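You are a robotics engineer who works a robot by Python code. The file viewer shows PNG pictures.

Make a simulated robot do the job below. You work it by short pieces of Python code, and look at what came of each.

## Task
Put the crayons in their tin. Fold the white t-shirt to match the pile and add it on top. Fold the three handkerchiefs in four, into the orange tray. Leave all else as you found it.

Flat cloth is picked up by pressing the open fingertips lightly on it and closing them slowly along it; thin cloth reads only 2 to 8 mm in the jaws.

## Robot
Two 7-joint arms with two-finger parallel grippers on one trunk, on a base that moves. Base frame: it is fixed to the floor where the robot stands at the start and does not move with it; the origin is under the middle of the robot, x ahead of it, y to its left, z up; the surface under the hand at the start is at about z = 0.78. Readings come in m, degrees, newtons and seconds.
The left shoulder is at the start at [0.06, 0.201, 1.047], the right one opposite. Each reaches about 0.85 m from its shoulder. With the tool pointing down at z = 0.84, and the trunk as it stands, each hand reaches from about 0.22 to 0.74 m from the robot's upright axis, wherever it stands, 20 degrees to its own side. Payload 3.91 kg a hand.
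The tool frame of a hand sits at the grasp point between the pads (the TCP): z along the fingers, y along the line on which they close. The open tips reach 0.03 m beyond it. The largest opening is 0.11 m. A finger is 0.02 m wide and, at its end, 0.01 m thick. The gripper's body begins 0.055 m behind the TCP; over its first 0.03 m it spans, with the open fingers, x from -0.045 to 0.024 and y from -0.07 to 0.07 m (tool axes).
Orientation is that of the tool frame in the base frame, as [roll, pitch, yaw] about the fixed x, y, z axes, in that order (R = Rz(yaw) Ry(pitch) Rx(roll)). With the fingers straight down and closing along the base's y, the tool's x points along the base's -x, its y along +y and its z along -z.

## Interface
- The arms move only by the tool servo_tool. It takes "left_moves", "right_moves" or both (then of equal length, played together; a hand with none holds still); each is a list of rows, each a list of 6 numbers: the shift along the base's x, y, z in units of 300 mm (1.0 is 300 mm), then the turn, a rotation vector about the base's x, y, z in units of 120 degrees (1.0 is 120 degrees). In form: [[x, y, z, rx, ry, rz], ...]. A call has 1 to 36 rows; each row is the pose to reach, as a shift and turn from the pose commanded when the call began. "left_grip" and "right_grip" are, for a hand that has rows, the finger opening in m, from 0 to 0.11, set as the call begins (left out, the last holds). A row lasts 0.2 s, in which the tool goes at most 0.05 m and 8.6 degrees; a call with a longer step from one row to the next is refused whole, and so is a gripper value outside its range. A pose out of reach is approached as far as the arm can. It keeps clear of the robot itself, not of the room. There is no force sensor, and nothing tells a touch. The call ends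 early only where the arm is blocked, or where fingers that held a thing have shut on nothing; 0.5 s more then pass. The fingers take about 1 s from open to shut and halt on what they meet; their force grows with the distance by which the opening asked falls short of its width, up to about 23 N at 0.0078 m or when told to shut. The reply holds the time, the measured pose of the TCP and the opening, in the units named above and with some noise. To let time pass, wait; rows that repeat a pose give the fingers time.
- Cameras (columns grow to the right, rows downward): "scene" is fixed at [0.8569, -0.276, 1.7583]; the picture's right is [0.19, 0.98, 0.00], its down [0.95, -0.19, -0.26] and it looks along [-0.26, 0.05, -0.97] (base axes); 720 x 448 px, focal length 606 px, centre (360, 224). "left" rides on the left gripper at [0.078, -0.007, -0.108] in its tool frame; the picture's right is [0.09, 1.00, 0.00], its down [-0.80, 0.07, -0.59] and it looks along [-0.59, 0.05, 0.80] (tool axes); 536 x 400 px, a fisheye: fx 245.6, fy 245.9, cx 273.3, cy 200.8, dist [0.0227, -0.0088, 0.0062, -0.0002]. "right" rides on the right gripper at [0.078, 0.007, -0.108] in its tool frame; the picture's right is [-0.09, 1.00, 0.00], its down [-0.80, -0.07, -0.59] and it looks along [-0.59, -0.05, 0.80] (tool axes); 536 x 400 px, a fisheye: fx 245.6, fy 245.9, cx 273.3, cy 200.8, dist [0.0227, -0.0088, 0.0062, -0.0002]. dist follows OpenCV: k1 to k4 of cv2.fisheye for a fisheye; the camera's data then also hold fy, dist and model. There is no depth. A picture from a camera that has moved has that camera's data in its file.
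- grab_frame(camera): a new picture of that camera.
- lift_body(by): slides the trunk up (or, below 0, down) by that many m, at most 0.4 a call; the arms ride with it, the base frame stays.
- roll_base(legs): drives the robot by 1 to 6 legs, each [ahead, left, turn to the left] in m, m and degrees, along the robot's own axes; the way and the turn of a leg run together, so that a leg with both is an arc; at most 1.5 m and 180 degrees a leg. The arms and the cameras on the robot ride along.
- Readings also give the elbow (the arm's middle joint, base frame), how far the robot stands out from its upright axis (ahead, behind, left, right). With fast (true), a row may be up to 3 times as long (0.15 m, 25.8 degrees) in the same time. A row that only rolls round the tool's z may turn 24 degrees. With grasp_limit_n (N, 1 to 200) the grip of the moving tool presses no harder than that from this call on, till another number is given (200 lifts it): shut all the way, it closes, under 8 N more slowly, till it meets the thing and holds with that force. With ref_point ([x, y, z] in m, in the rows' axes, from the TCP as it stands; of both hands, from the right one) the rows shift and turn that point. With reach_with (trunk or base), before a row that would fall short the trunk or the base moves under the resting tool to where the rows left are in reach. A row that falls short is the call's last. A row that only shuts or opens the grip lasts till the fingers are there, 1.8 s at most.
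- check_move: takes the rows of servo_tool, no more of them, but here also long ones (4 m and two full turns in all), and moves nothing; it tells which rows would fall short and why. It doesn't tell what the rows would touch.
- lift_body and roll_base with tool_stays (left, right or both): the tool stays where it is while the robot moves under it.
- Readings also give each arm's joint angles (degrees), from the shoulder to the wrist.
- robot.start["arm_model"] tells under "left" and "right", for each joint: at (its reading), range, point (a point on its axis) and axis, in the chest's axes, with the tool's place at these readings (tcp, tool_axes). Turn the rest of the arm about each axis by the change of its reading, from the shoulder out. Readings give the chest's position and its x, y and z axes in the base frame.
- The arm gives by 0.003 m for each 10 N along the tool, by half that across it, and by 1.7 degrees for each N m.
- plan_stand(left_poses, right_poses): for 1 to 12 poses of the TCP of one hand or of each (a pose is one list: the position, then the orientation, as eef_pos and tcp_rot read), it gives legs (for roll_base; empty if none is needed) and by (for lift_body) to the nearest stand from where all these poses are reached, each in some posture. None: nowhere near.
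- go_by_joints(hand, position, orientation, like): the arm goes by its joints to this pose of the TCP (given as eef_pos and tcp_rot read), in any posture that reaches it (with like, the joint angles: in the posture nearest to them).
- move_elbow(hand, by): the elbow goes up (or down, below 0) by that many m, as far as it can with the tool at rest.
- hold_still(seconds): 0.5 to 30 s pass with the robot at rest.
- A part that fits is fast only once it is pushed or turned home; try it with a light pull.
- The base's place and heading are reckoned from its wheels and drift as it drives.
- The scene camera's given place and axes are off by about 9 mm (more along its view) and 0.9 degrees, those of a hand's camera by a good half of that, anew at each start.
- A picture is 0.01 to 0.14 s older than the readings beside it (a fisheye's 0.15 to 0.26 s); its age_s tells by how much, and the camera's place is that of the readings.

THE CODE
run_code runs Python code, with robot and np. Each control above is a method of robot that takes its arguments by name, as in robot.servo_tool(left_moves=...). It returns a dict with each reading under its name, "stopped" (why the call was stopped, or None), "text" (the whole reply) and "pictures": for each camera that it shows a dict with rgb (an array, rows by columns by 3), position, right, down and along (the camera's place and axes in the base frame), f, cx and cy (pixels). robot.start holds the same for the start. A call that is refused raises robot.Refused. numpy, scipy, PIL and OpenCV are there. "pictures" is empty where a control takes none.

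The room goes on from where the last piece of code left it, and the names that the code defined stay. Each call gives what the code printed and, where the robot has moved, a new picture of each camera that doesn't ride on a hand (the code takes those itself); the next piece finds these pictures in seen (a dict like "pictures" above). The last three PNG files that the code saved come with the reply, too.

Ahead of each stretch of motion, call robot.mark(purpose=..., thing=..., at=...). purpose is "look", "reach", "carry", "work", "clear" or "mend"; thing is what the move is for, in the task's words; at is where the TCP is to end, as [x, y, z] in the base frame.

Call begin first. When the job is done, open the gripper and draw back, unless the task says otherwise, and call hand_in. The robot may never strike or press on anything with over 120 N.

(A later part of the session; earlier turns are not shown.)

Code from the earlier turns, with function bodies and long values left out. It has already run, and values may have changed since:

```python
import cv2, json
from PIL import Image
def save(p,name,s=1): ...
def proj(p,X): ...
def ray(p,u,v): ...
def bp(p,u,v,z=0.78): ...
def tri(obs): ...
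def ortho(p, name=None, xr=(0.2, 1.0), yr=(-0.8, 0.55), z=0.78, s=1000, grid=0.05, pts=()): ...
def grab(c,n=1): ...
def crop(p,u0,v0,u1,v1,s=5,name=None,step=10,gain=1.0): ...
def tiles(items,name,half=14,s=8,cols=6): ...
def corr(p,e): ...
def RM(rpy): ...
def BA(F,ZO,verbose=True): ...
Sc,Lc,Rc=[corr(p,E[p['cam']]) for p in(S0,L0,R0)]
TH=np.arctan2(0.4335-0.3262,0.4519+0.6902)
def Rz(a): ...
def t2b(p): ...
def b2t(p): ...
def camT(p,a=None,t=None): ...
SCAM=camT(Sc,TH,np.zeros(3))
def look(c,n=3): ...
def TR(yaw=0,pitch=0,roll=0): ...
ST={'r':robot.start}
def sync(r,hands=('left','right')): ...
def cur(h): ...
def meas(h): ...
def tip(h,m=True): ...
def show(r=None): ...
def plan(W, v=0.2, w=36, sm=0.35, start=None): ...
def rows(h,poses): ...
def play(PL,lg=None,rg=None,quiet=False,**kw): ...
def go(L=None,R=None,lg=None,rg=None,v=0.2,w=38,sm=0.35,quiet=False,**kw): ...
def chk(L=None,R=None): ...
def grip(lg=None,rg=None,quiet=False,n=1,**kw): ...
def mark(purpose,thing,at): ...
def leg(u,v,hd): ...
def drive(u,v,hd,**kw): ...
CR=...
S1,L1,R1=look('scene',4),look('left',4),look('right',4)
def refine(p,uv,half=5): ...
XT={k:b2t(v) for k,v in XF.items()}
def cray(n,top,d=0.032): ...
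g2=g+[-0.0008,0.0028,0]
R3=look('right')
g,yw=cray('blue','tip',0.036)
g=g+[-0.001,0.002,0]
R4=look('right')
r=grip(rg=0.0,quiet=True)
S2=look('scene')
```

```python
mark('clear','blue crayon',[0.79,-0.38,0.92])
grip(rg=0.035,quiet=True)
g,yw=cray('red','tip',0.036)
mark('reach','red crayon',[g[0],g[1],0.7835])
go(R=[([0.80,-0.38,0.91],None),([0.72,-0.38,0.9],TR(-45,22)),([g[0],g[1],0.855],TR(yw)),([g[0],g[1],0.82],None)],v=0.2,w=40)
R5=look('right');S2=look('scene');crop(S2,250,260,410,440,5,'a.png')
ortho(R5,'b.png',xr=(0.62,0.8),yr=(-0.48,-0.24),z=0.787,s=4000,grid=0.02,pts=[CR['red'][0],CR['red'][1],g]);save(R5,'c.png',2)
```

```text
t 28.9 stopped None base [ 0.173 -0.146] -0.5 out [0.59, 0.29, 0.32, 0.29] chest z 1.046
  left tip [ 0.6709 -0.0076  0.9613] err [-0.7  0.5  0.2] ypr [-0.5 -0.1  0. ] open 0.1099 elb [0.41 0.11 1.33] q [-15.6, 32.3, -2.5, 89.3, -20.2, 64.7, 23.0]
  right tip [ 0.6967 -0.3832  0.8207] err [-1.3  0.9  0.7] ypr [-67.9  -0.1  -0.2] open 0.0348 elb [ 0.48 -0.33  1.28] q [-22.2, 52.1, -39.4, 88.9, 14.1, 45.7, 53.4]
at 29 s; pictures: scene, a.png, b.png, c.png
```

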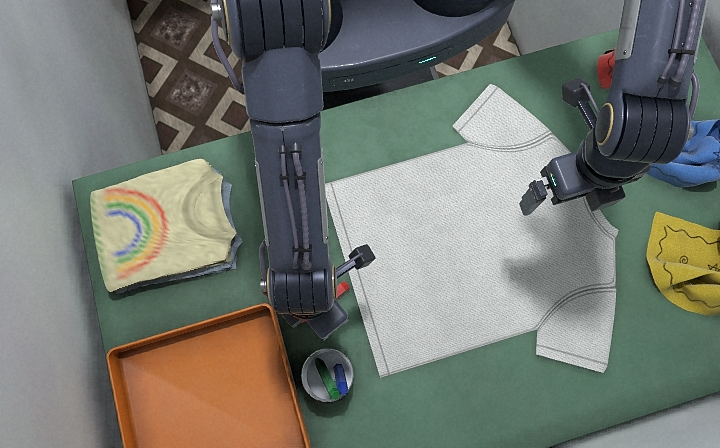

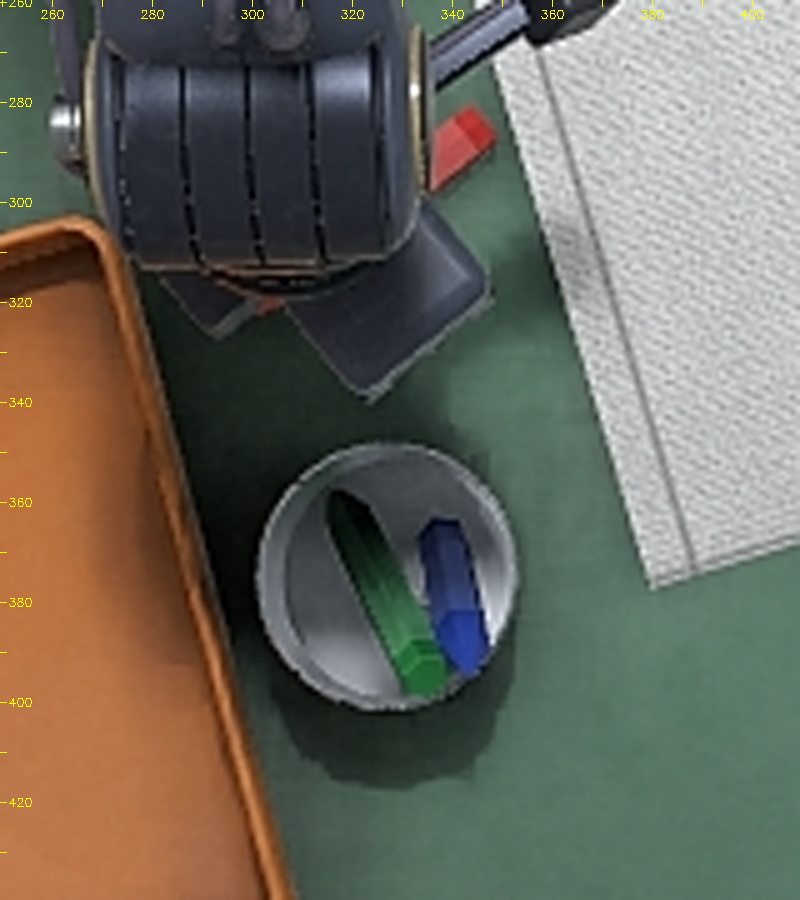

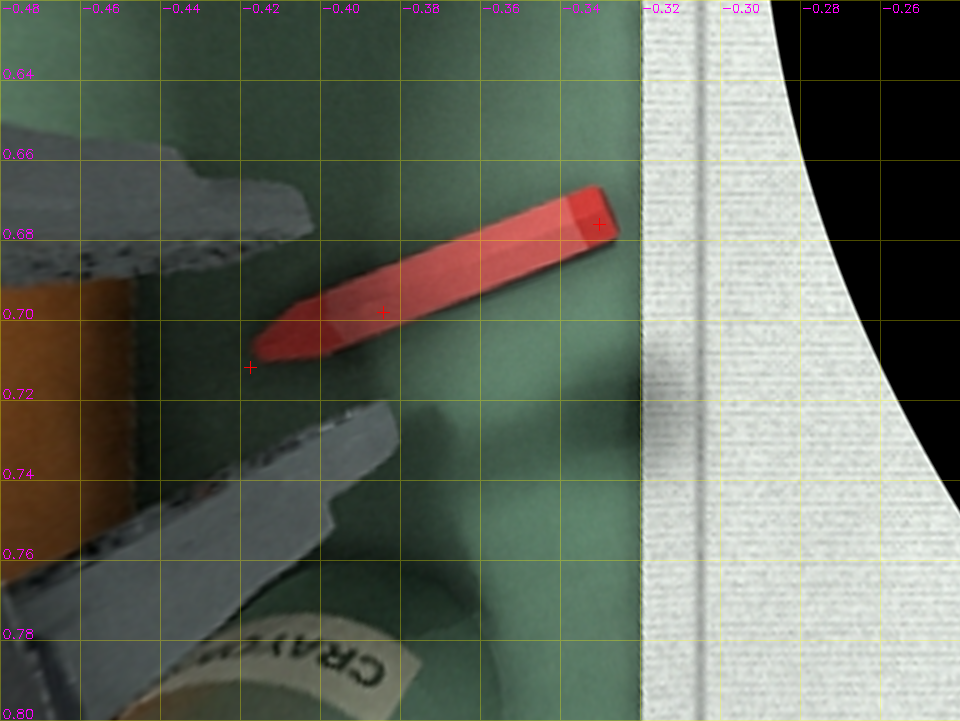

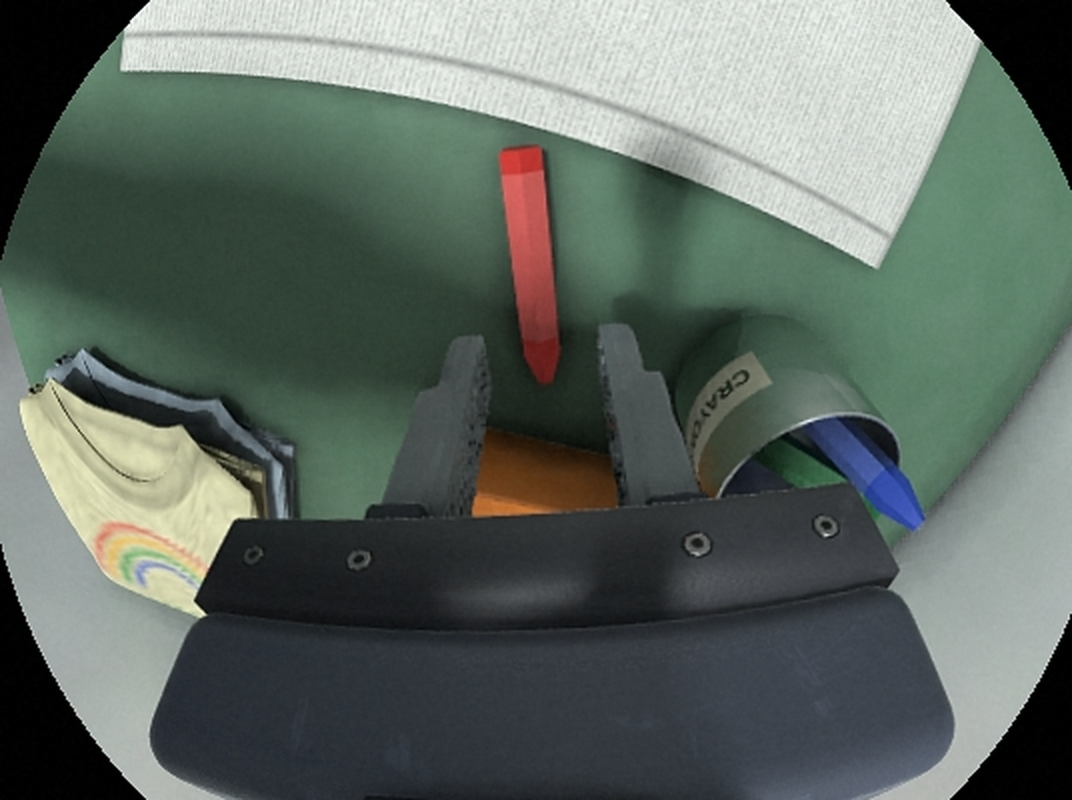

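```python
go(R=[([g[0]-0.0015,g[1]-0.0005,0.7835],None)],v=0.1,quiet=True)
r=grip(rg=0.0,quiet=True);print(r['right_opening'])
assert r['right_opening']>0.01
mark('carry','red crayon',[0.817,-0.417,0.868])
go(R=[([g[0],g[1],0.85],None),([0.73,-0.40,0.925],TR(-35,30)),([0.811,-0.417,0.94],TR(0,68)),([0.815,-0.417,0.90],None),([0.817,-0.417,0.868],None)],v=[0.2,0.22,0.22,0.12,0.08],w=40)
S2=look('scene');crop(S2,250,260,410,440,5,'a.png');save(look('right'),'b.png',2)
# pile measurements
for nm,obs in {'fold near':[(SCAM,90,191),(camT(Rc,TH,np.zeros(3)),24.5,206.5)],'fold far':[(SCAM,108,291),(camT(Rc,TH,np.zeros(3)),71,269)]}.items(): print(nm,tri(obs)[0])
ortho(S1,'c.png',xr=(0.36,0.66),yr=(-0.75,-0.42),z=0.814,s=3000,grid=0.02)
```

```text
0.0148
t 36.1 stopped None base [ 0.173 -0.146] -0.5 out [0.65, 0.29, 0.32, 0.32] chest z 1.0459
  left tip [ 0.671  -0.0076  0.9613] err [-0.6  0.5  0.2] ypr [-0.5 -0.1  0. ] open 0.1099 elb [0.41 0.11 1.33] q [-15.6, 32.3, -2.5, 89.3, -20.2, 64.7, 23.0]
  right tip [ 0.816  -0.4165  0.8688] err [-1.   0.6  0.9] ypr [ 0.  67.8 -0.2] open 0.0148 elb [ 0.51 -0.28  1.23] q [-24.3, 64.0, -51.7, 108.5, -15.3, -54.4, 31.0]
fold near [ 0.41233906 -0.68833299  0.81454626]
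fold far [ 0.58299147 -0.69107803  0.81757033]
at 36 s; pictures: scene, a.png, b.png, c.png
```

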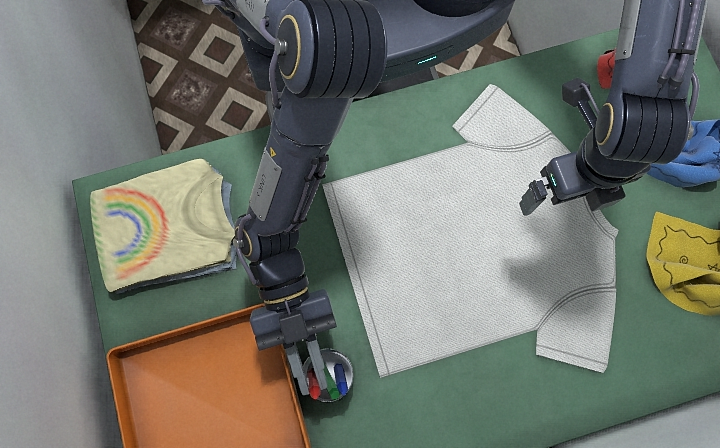

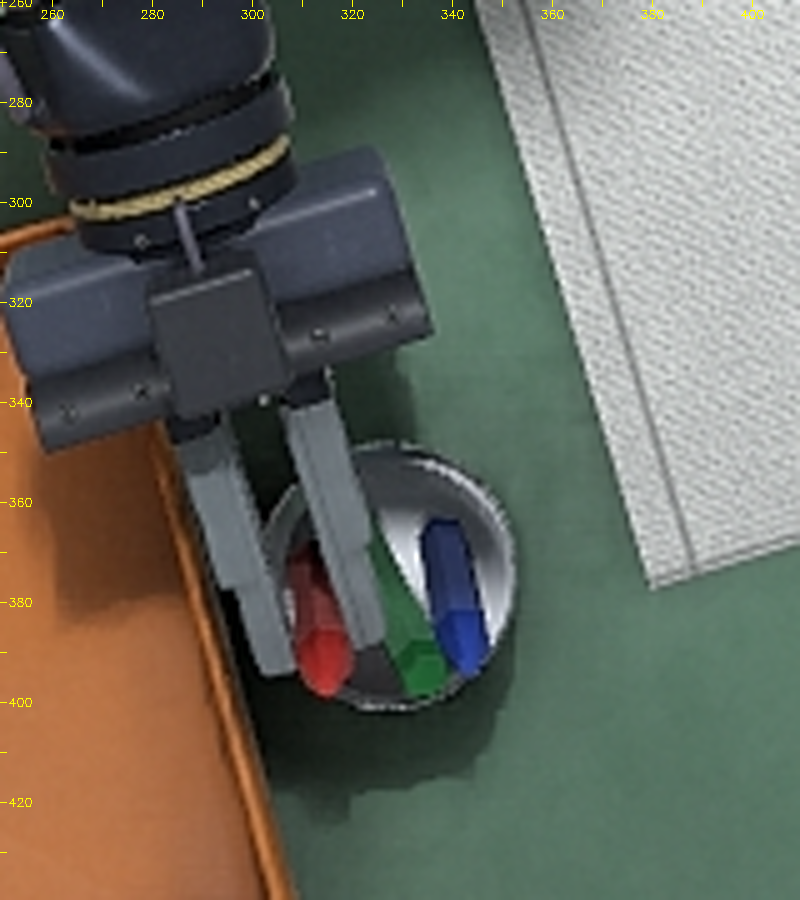

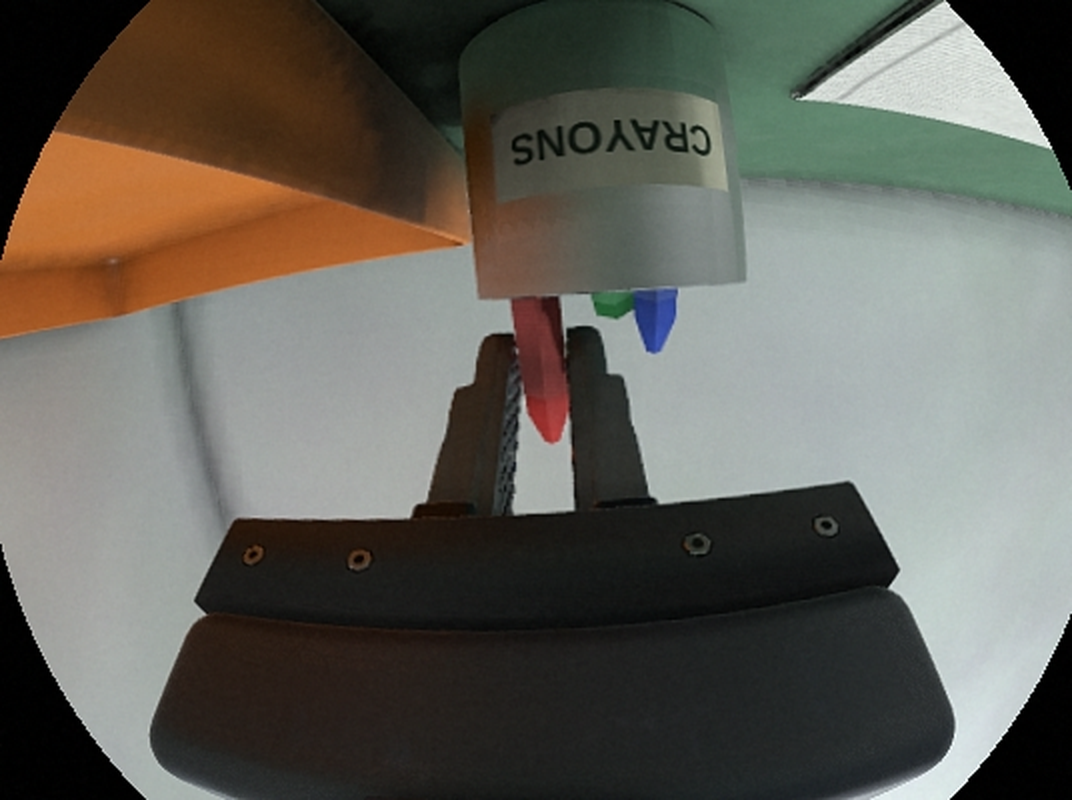

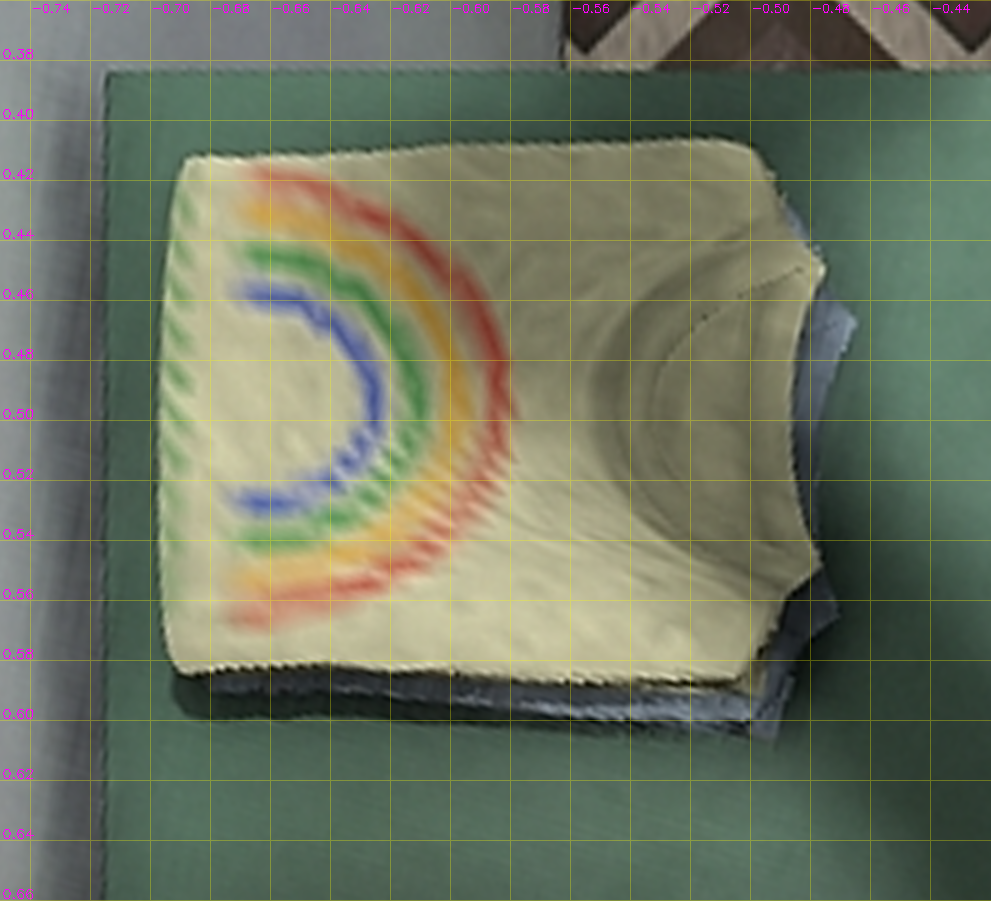

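```python
mark('clear','red crayon',[0.79,-0.41,0.92])
grip(rg=0.033,quiet=True)
GL=np.array([0.433,0.005,0.78]);GR=np.array([0.506,-0.286,0.78])
def up(p,z): return np.array([p[0],p[1],z])
mark('reach','white t-shirt',GR)
go(L=[([0.64,-0.005,0.95],None),([0.47,0.005,0.87],TR(0)),(up(GL,0.835),None),(up(GL,0.805),None)],
   R=[([0.80,-0.41,0.915],None),([0.56,-0.3,0.88],TR(0,10)),(up(GR,0.835),TR(0)),(up(GR,0.805),None)],lg=0.044,rg=0.044,v=0.2,w=40)
L6,R6,S6=look('left'),look('right'),look('scene')
a=ortho(L6,None,xr=(0.38,0.54),yr=(-0.09,0.09),z=0.783,s=3500,grid=0.02,pts=[GL+[0,-0.022,0],GL+[0,0.022,0]])
b=ortho(R6,None,xr=(0.44,0.60),yr=(-0.37,-0.2),z=0.783,s=3500,grid=0.02,pts=[GR+[0,-0.022,0],GR+[0,0.022,0]])
Image.fromarray(np.hstack([b[:560],a[:560]])).save('a.png')
def both(name='b.png',s=1.3,n=2):
    l,r=look('left',n),look('right',n)
    Image.fromarray(cv2.resize(np.hstack([r['rgb'],l['rgb']]),None,fx=s,fy=s,interpolation=cv2.INTER_CUBIC)).save(name);return l,r
both();
```

```text
t 39.9 stopped None base [ 0.173 -0.146] -0.5 out [0.39, 0.29, 0.3, 0.3] chest z 1.0463
  left tip [0.432  0.0058 0.8052] err [-1.1  0.8  0.2] ypr [ 0.   0.2 -0.1] open 0.0438 elb [0.39 0.06 1.34] q [-29.9, 32.6, -19.7, 144.4, -46.2, 12.5, 59.0]
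  right tip [ 0.5041 -0.2859  0.8063] err [-2.   0.1  1.3] ypr [0.  0.1 0.1] open 0.0438 elb [ 0.41 -0.34  1.33] q [-30.3, 37.5, -20.6, 129.7, -21.0, 20.3, 32.7]
at 40 s; pictures: scene, a.png, b.png
```

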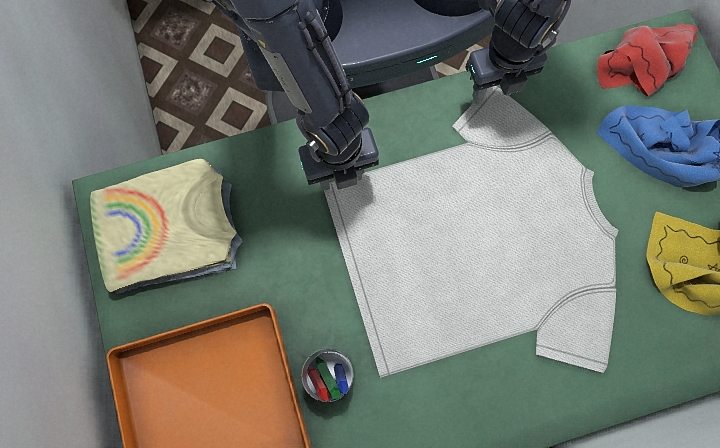

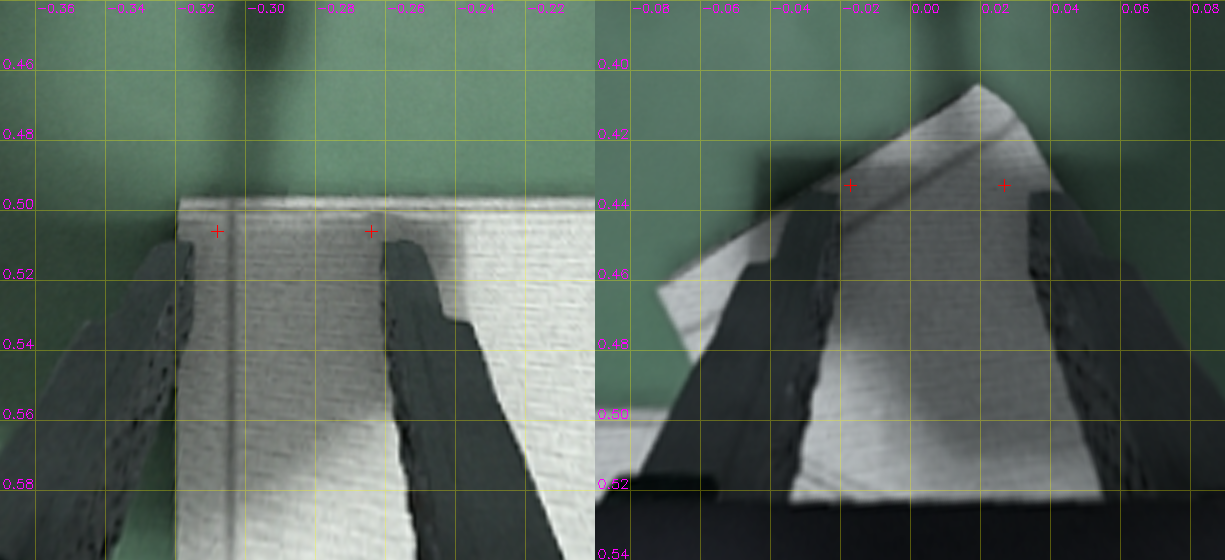

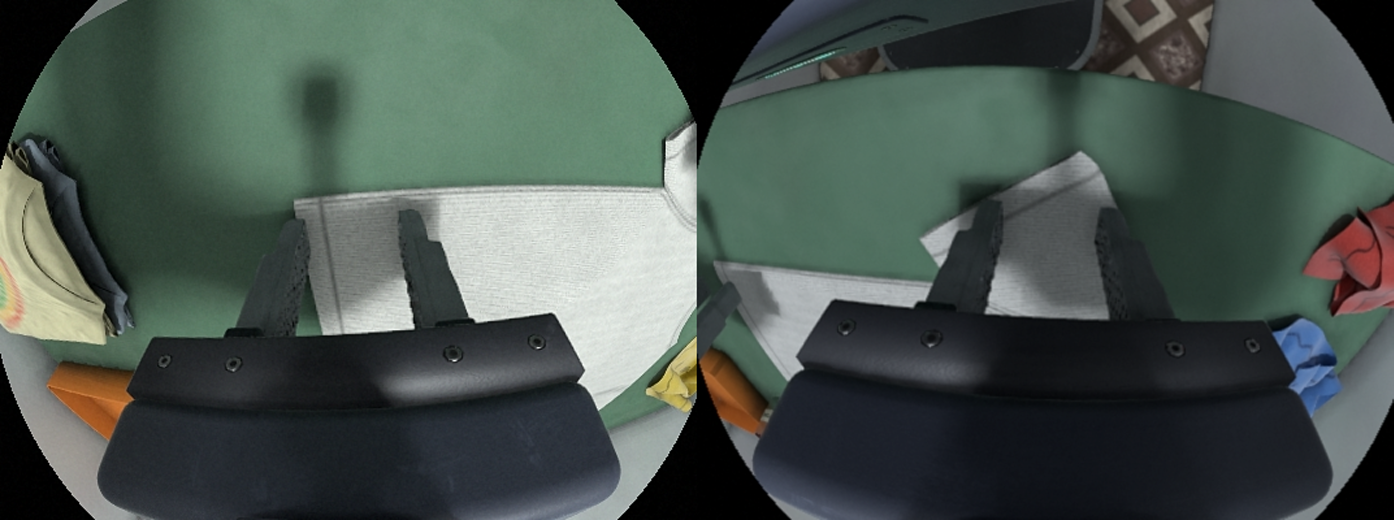

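```python
sync(ST['r'])
GL=np.array([0.432,0.007,0.7795]);GR=np.array([0.504,-0.286,0.7795])
go(L=[(GL,TR(0))],R=[(GR,TR(0))],v=0.05)
both();
```

```text
t 41.5 stopped None base [ 0.173 -0.146] -0.5 out [0.39, 0.29, 0.3, 0.3] chest z 1.0466
  left tip [0.4323 0.0063 0.7822] err [ 0.3 -0.7  2.7] ypr [0.  0.1 0. ] open 0.0438 elb [0.42 0.03 1.33] q [-33.4, 40.8, -25.7, 143.8, -48.3, 4.2, 61.6]
  right tip [ 0.5047 -0.2855  0.7821] err [0.5 0.6 2.6] ypr [ 0.   0.3 -0.2] open 0.0438 elb [ 0.43 -0.33  1.32] q [-29.6, 42.9, -21.3, 129.3, -21.3, 15.2, 33.3]
at 42 s; pictures: scene, b.png
```

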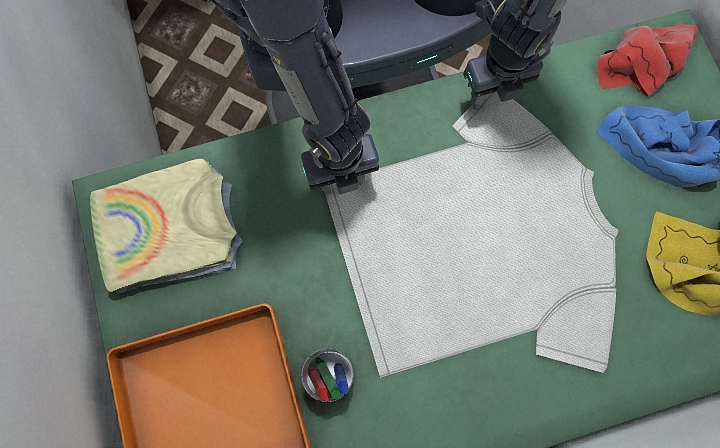

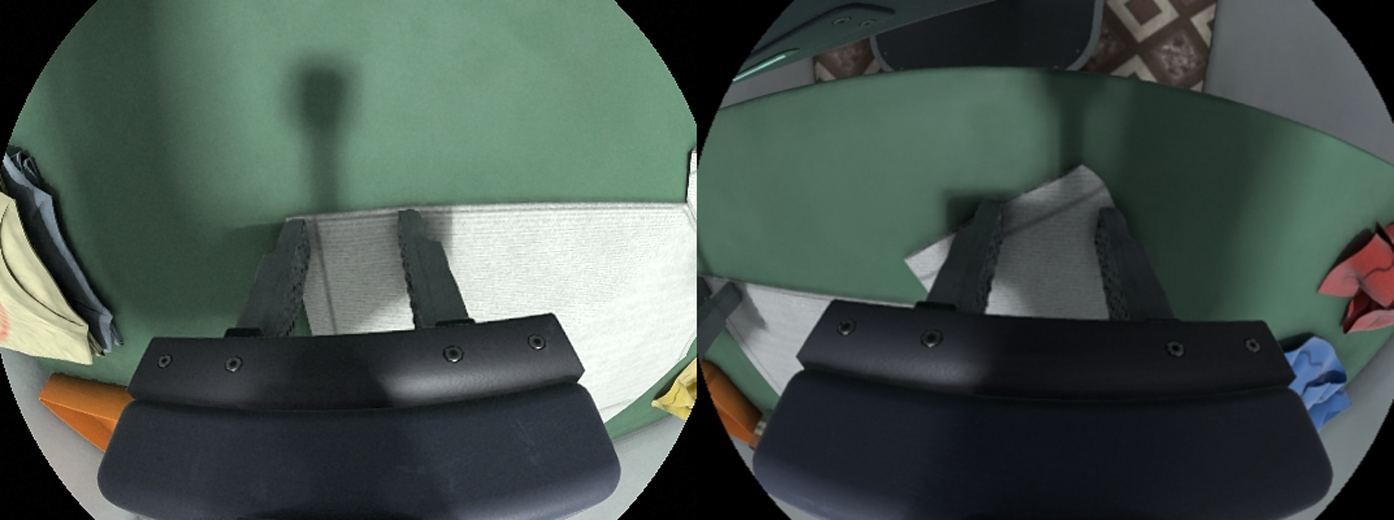

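```python
grip(lg=0.0,rg=0.0,grasp_limit_n=7.5)
both(s=1.6);
```

```text
t 45.3 stopped None base [ 0.173 -0.146] -0.5 out [0.39, 0.29, 0.3, 0.3] chest z 1.0464
  left tip [0.4331 0.0058 0.7823] err [ 1.  -1.1  2.8] ypr [-0.4  0.1 -0.3] open 0.0049 elb [0.42 0.03 1.33] q [-32.7, 40.5, -25.3, 143.8, -48.5, 4.2, 61.0]
  right tip [ 0.5051 -0.2859  0.7821] err [1.  0.2 2.6] ypr [ 0.1  0.2 -0.2] open 0.0035 elb [ 0.43 -0.33  1.32] q [-29.5, 42.8, -21.2, 129.2, -21.2, 15.4, 33.1]
at 45 s; pictures: scene, b.png
```

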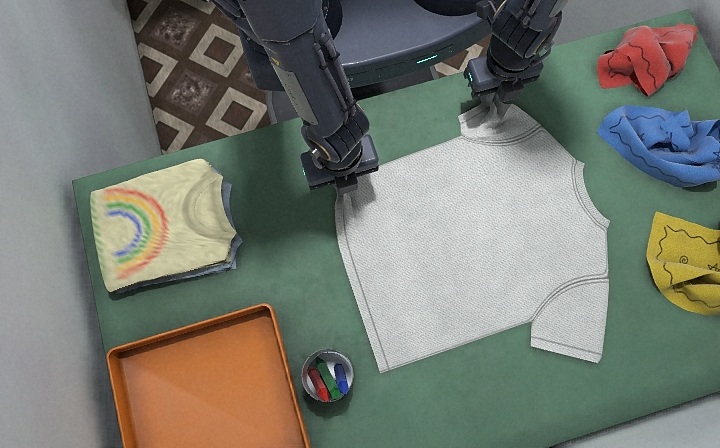

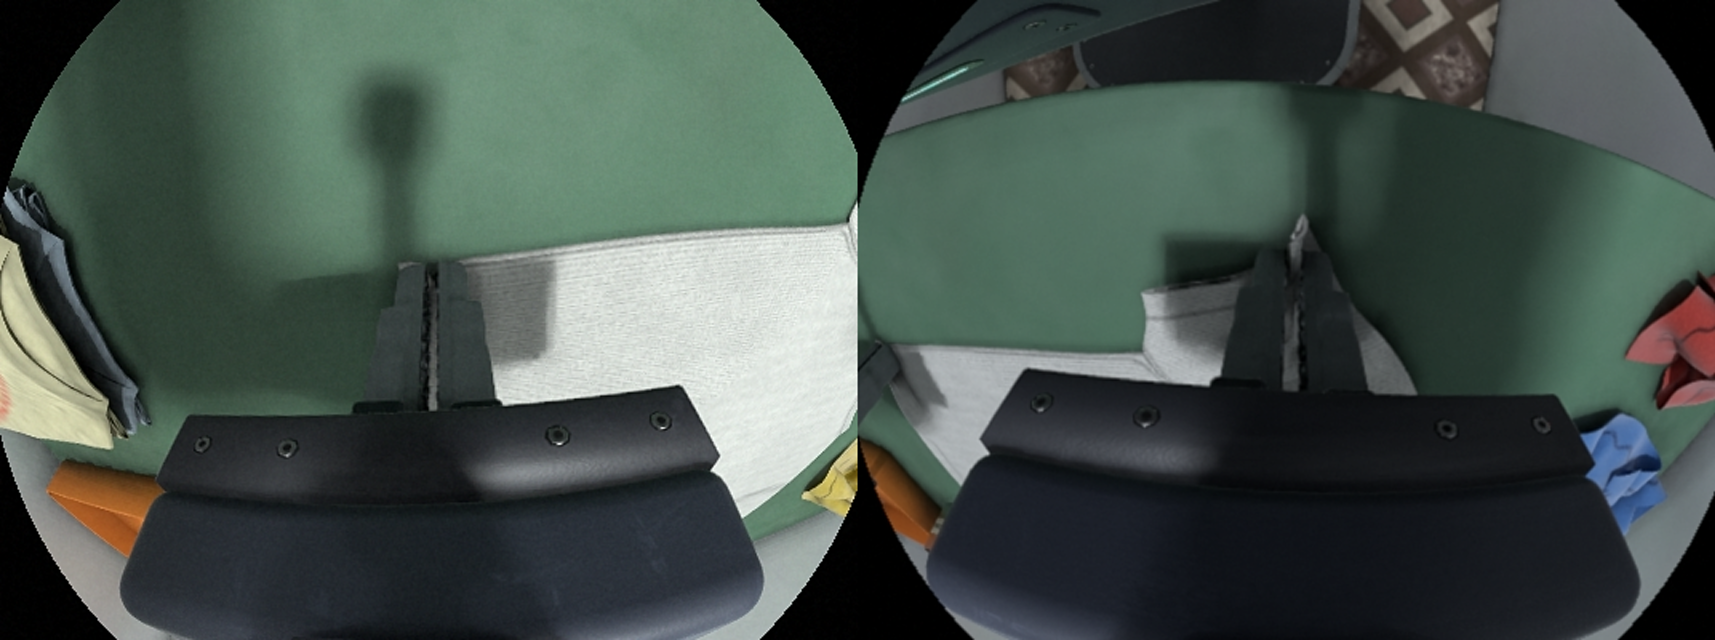

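```python
def top(name='a.png',xr=(0.36,0.98),yr=(-0.42,0.22),z=0.782,s=1800,grid=0.05,pts=(),n=3):
    S=look('scene',n);ortho(S,name,xr=xr,yr=yr,z=z,s=s,grid=grid,pts=pts);return S
S7=top(pts=[XT[k] for k in('hn','hf','nn','nf','sfi','ap','si','so')])
```

```text
at 45 s; pictures: a.png
```

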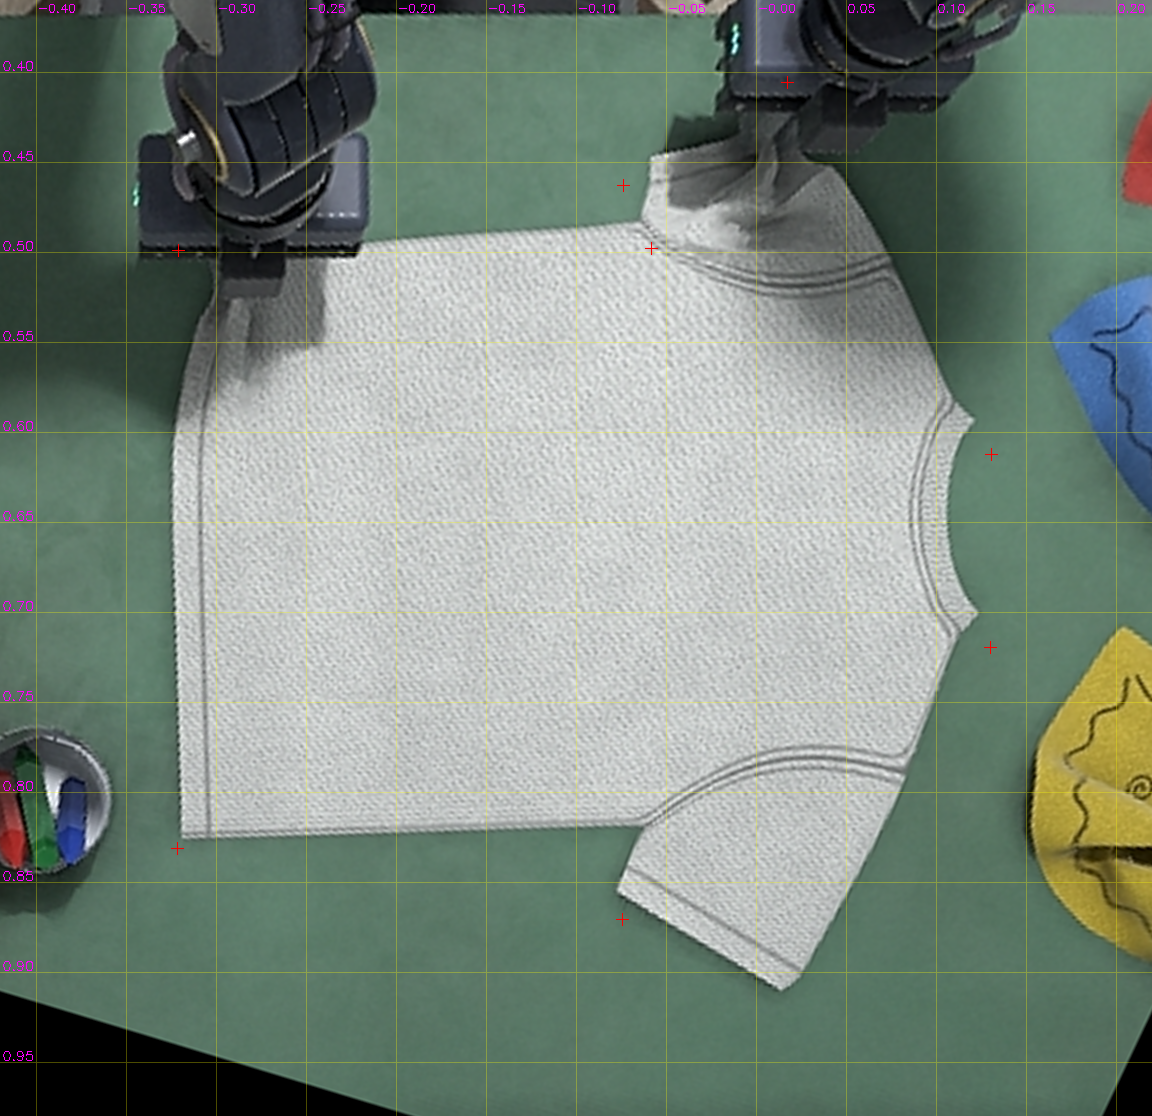

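```python
def arc(p0,p1,h,n=8,zend=None):
    p0=np.array(p0,float);p1=np.array(p1,float);o=[]
    for t in np.linspace(0,1,n+1)[1:]:
        s=(1-np.cos(np.pi*t))/2;s=0.75*s+0.25*t
        p=p0+(p1-p0)*s;p[2]+=h*np.sin(np.pi*t);o.append(p)
    return o
n=8;ts=np.linspace(0,1,n+1)[1:]
aL=arc([0.432,0.007,0.782],[0.684,0.013,0.794],0.10,n);aR=arc([0.504,-0.286,0.782],[0.627,-0.283,0.794],0.047,n)
WL=[(p,TR(0,-42*t)) for p,t in zip(aL,ts)];WR=[(p,TR(0,-45*t)) for p,t in zip(aR,ts)]
r=chk(L=WL,R=WR)
if 'every row is in reach' in r['text']:
    mark('work','white t-shirt',aL[-1])
    go(L=WL,R=WR,v=0.12,lg=0,rg=0,grasp_limit_n=16)
    top();both(s=1.6)
```

```text
10 every row is in reach
t 49.1 stopped None base [ 0.173 -0.146] -0.5 out [0.72, 0.29, 0.29, 0.29] chest z 1.0468
  left tip [0.6841 0.0125 0.7951] err [ 0.2 -0.5  1. ] ypr [ -0.3 -42.2  -0.1] open 0.0041 elb [0.57 0.07 1.11] q [0.1, 78.5, 2.6, 40.4, -16.6, 104.7, 11.7]
  right tip [ 0.6279 -0.2822  0.7949] err [1.  0.7 0.8] ypr [  0.3 -45.3   0.3] open 0.0035 elb [ 0.55 -0.35  1.15] q [-6.8, 73.3, -6.4, 57.3, -6.5, 96.6, 12.1]
at 49 s; pictures: scene, a.png, b.png
```

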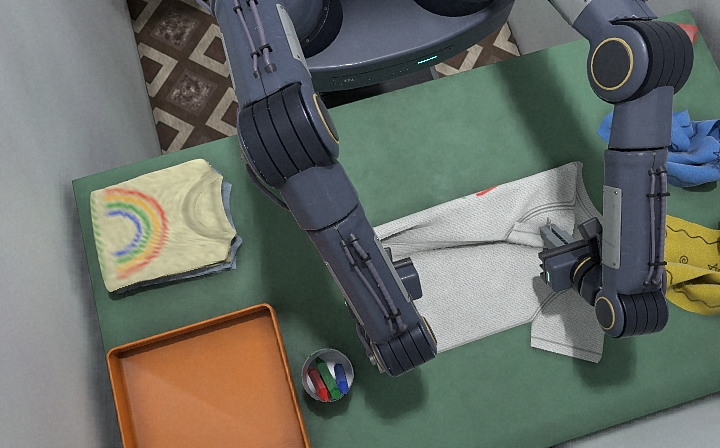

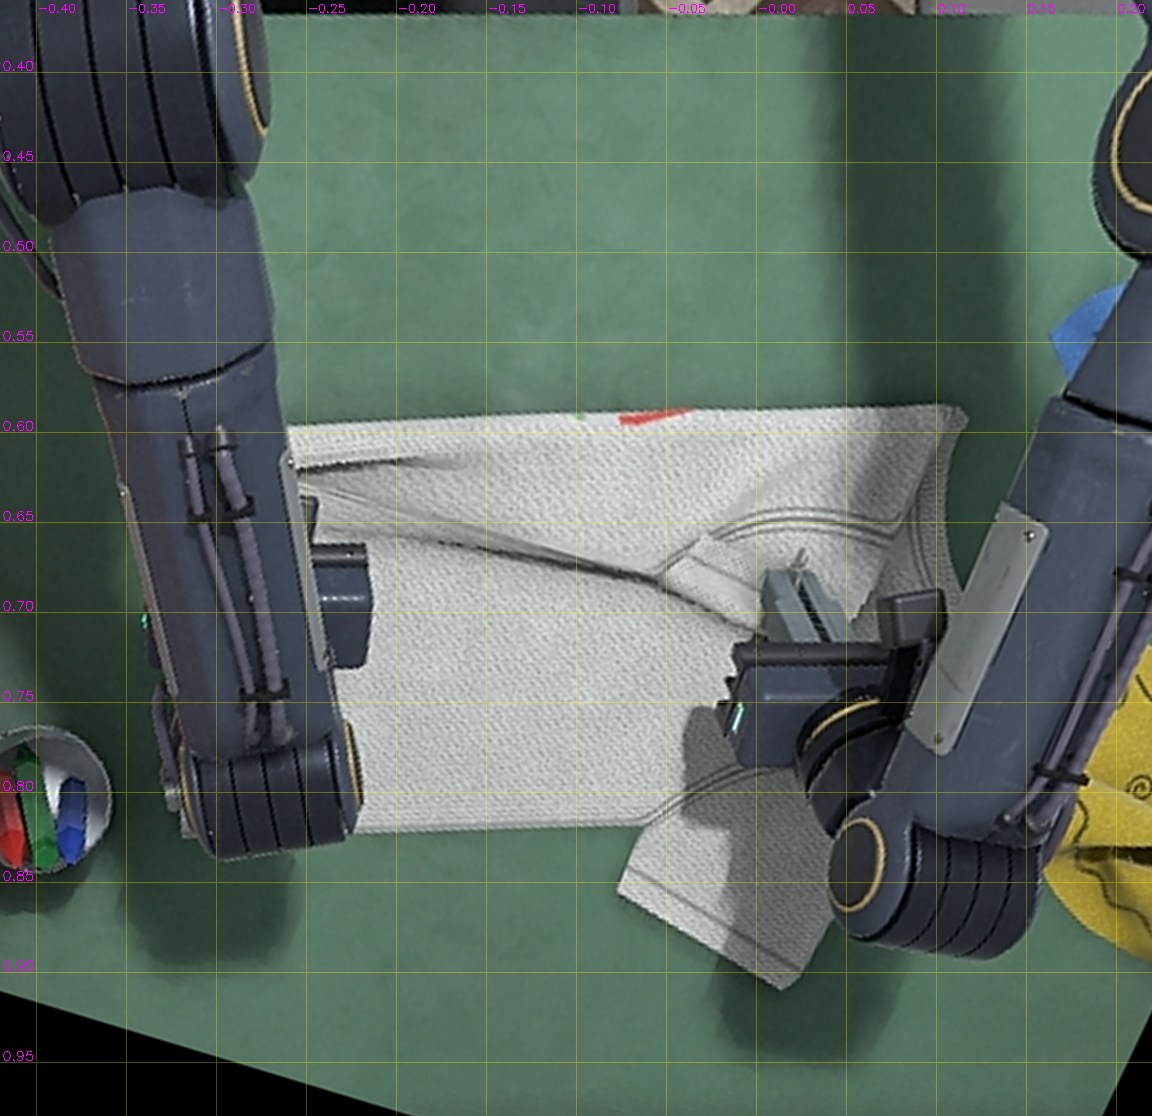

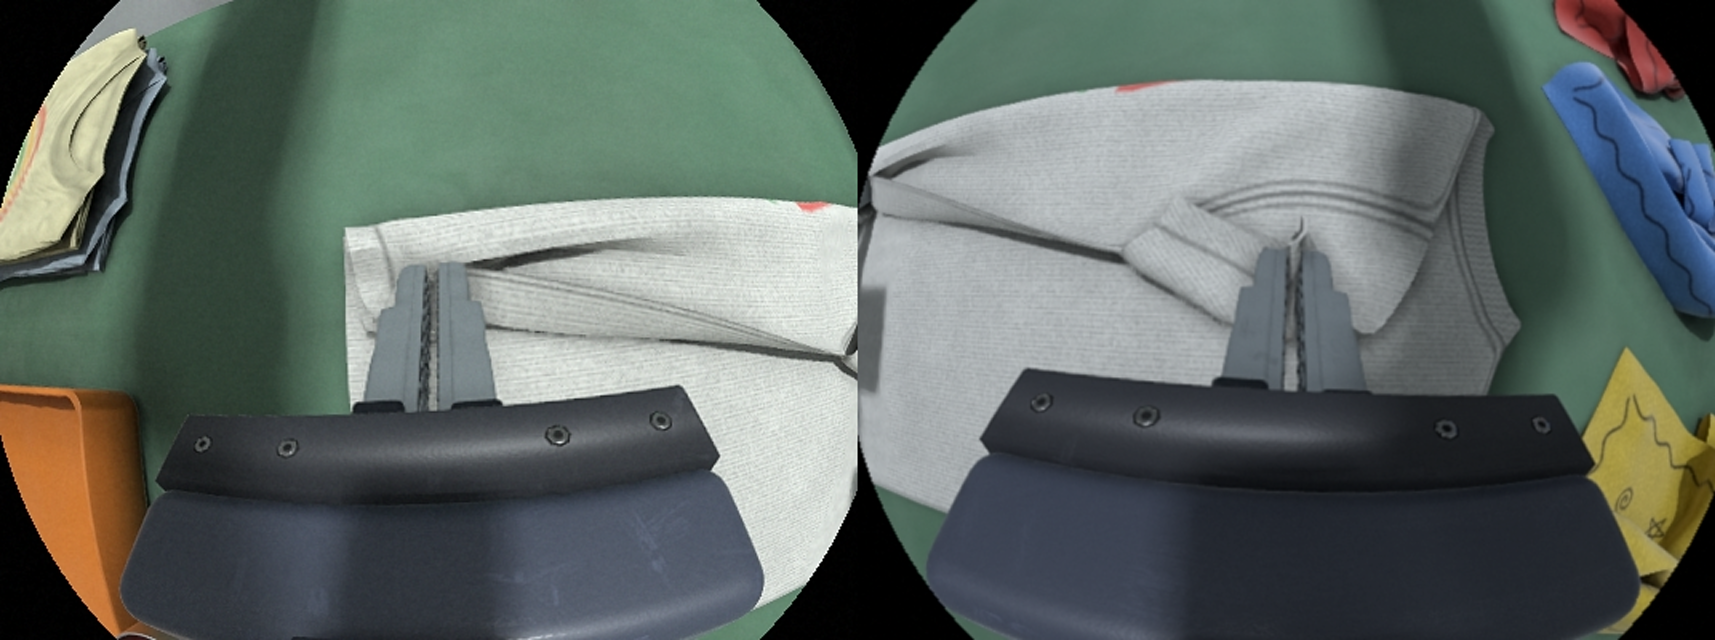

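```python
mark('mend','white t-shirt',[0.635,0.011,0.81])
go(L=[([0.66,0.012,0.85],None),([0.60,0.01,0.905],None),([0.565,0.009,0.918],None),([0.538,0.008,0.895],None),([0.575,0.009,0.865],None),([0.635,0.011,0.812],None)],
   R=[([0.615,-0.283,0.825],None),([0.59,-0.284,0.85],None),([0.572,-0.284,0.856],None),([0.545,-0.285,0.832],None),([0.558,-0.285,0.824],None),([0.58,-0.284,0.812],None)],v=0.12)
top();both(s=1.6);
```

```text
t 53.3 stopped None base [ 0.173 -0.146] -0.5 out [0.68, 0.29, 0.31, 0.29] chest z 1.0465
  left tip [0.6354 0.0104 0.812 ] err [ 0.4 -0.7  0. ] ypr [ -0.3 -42.1  -0.1] open 0.0041 elb [0.55 0.09 1.17] q [-0.1, 67.8, 3.3, 61.3, -15.8, 95.3, 15.6]
  right tip [ 0.5808 -0.2833  0.8116] err [ 0.8  0.6 -0.4] ypr [  0.1 -45.1   0.2] open 0.0035 elb [ 0.53 -0.36  1.2 ] q [-8.4, 64.7, -6.3, 73.6, -6.2, 88.8, 13.8]
at 53 s; pictures: scene, a.png, b.png
```

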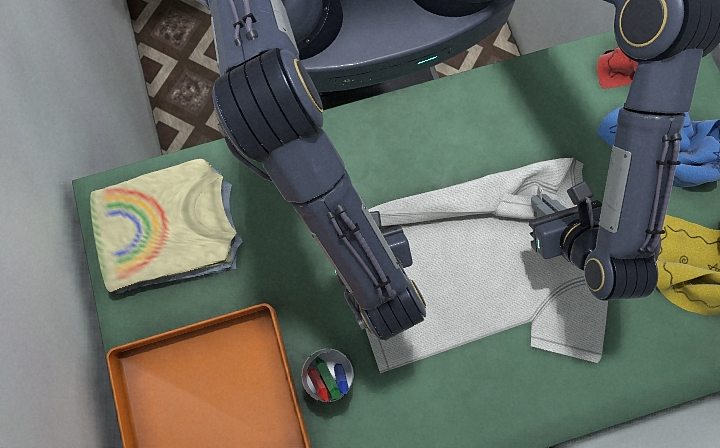

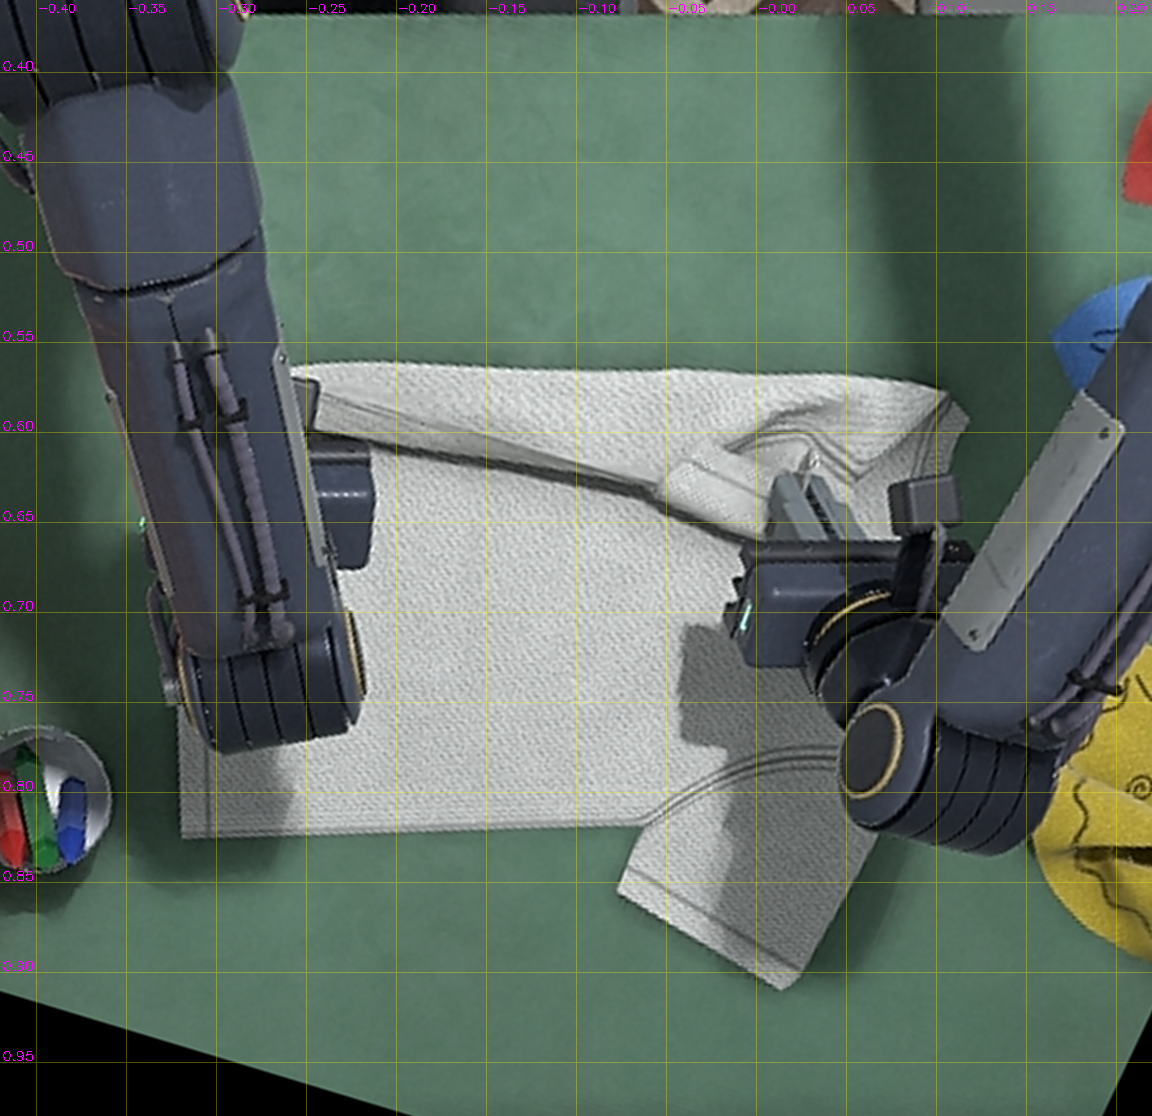

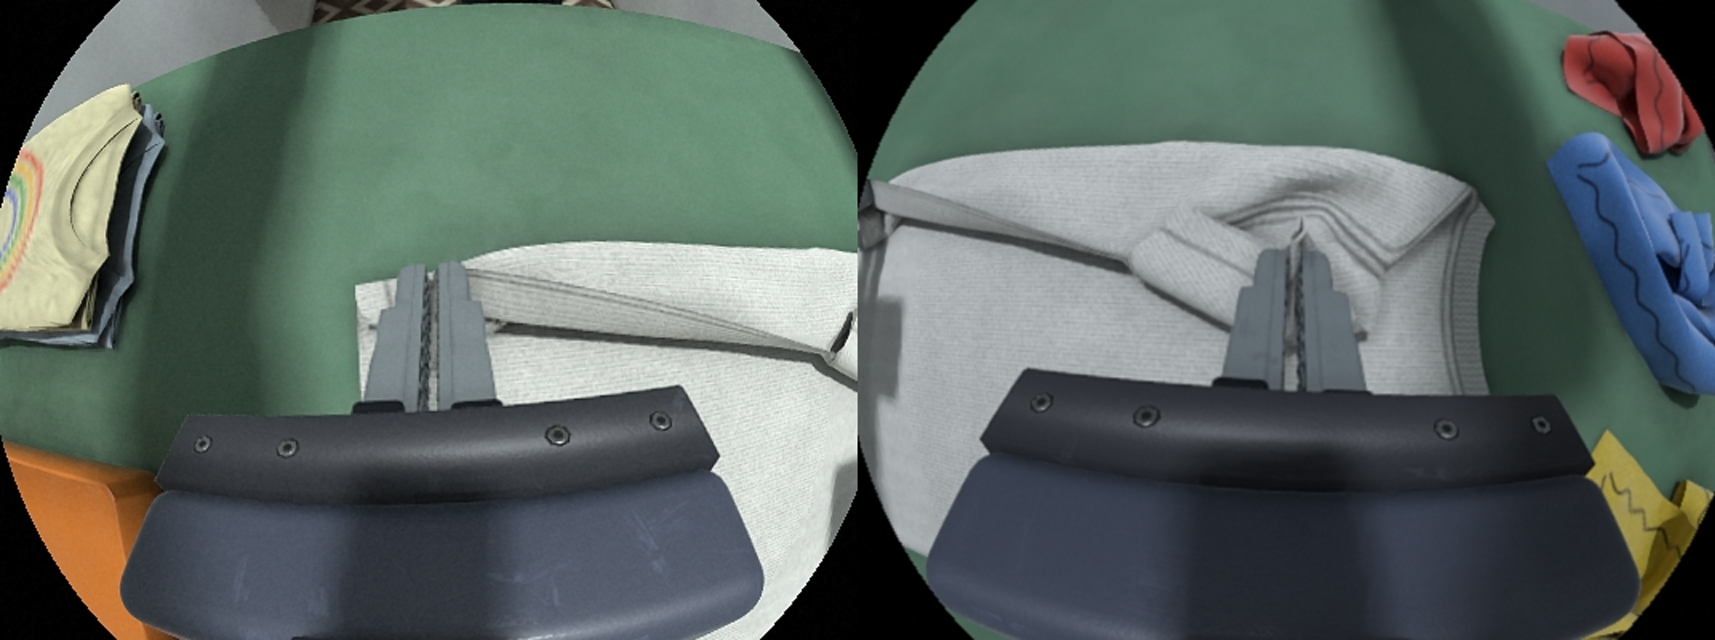

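```python
mark('clear','white t-shirt',[0.70,0.01,0.87])
go(L=[([0.645,0.011,0.814],None),([0.655,0.011,0.825],None),([0.71,0.01,0.88],TR(0,-20))],
   R=[([0.588,-0.284,0.814],None),([0.598,-0.284,0.825],None),([0.67,-0.284,0.87],TR(0,-20))],lg=0.03,rg=0.03,v=[0.02,0.05,0.15],grasp_limit_n=200)
top();both(s=1.6);
```

```text
t 55.8 stopped None base [ 0.173 -0.146] -0.5 out [0.67, 0.29, 0.31, 0.29] chest z 1.0465
  left tip [0.7099 0.009  0.8803] err [ 0.  -1.1  0.3] ypr [ -0.1 -20.2   0.3] open 0.0299 elb [0.52 0.1  1.23] q [-4.4, 56.4, 3.3, 62.1, -19.2, 85.2, 16.4]
  right tip [ 0.6707 -0.2832  0.8695] err [ 0.7  0.8 -0.5] ypr [ -0.1 -20.1   0.1] open 0.0296 elb [ 0.5  -0.36  1.26] q [-13.1, 53.3, -7.3, 73.2, -10.5, 77.0, 15.1]
at 56 s; pictures: scene, a.png, b.png
```

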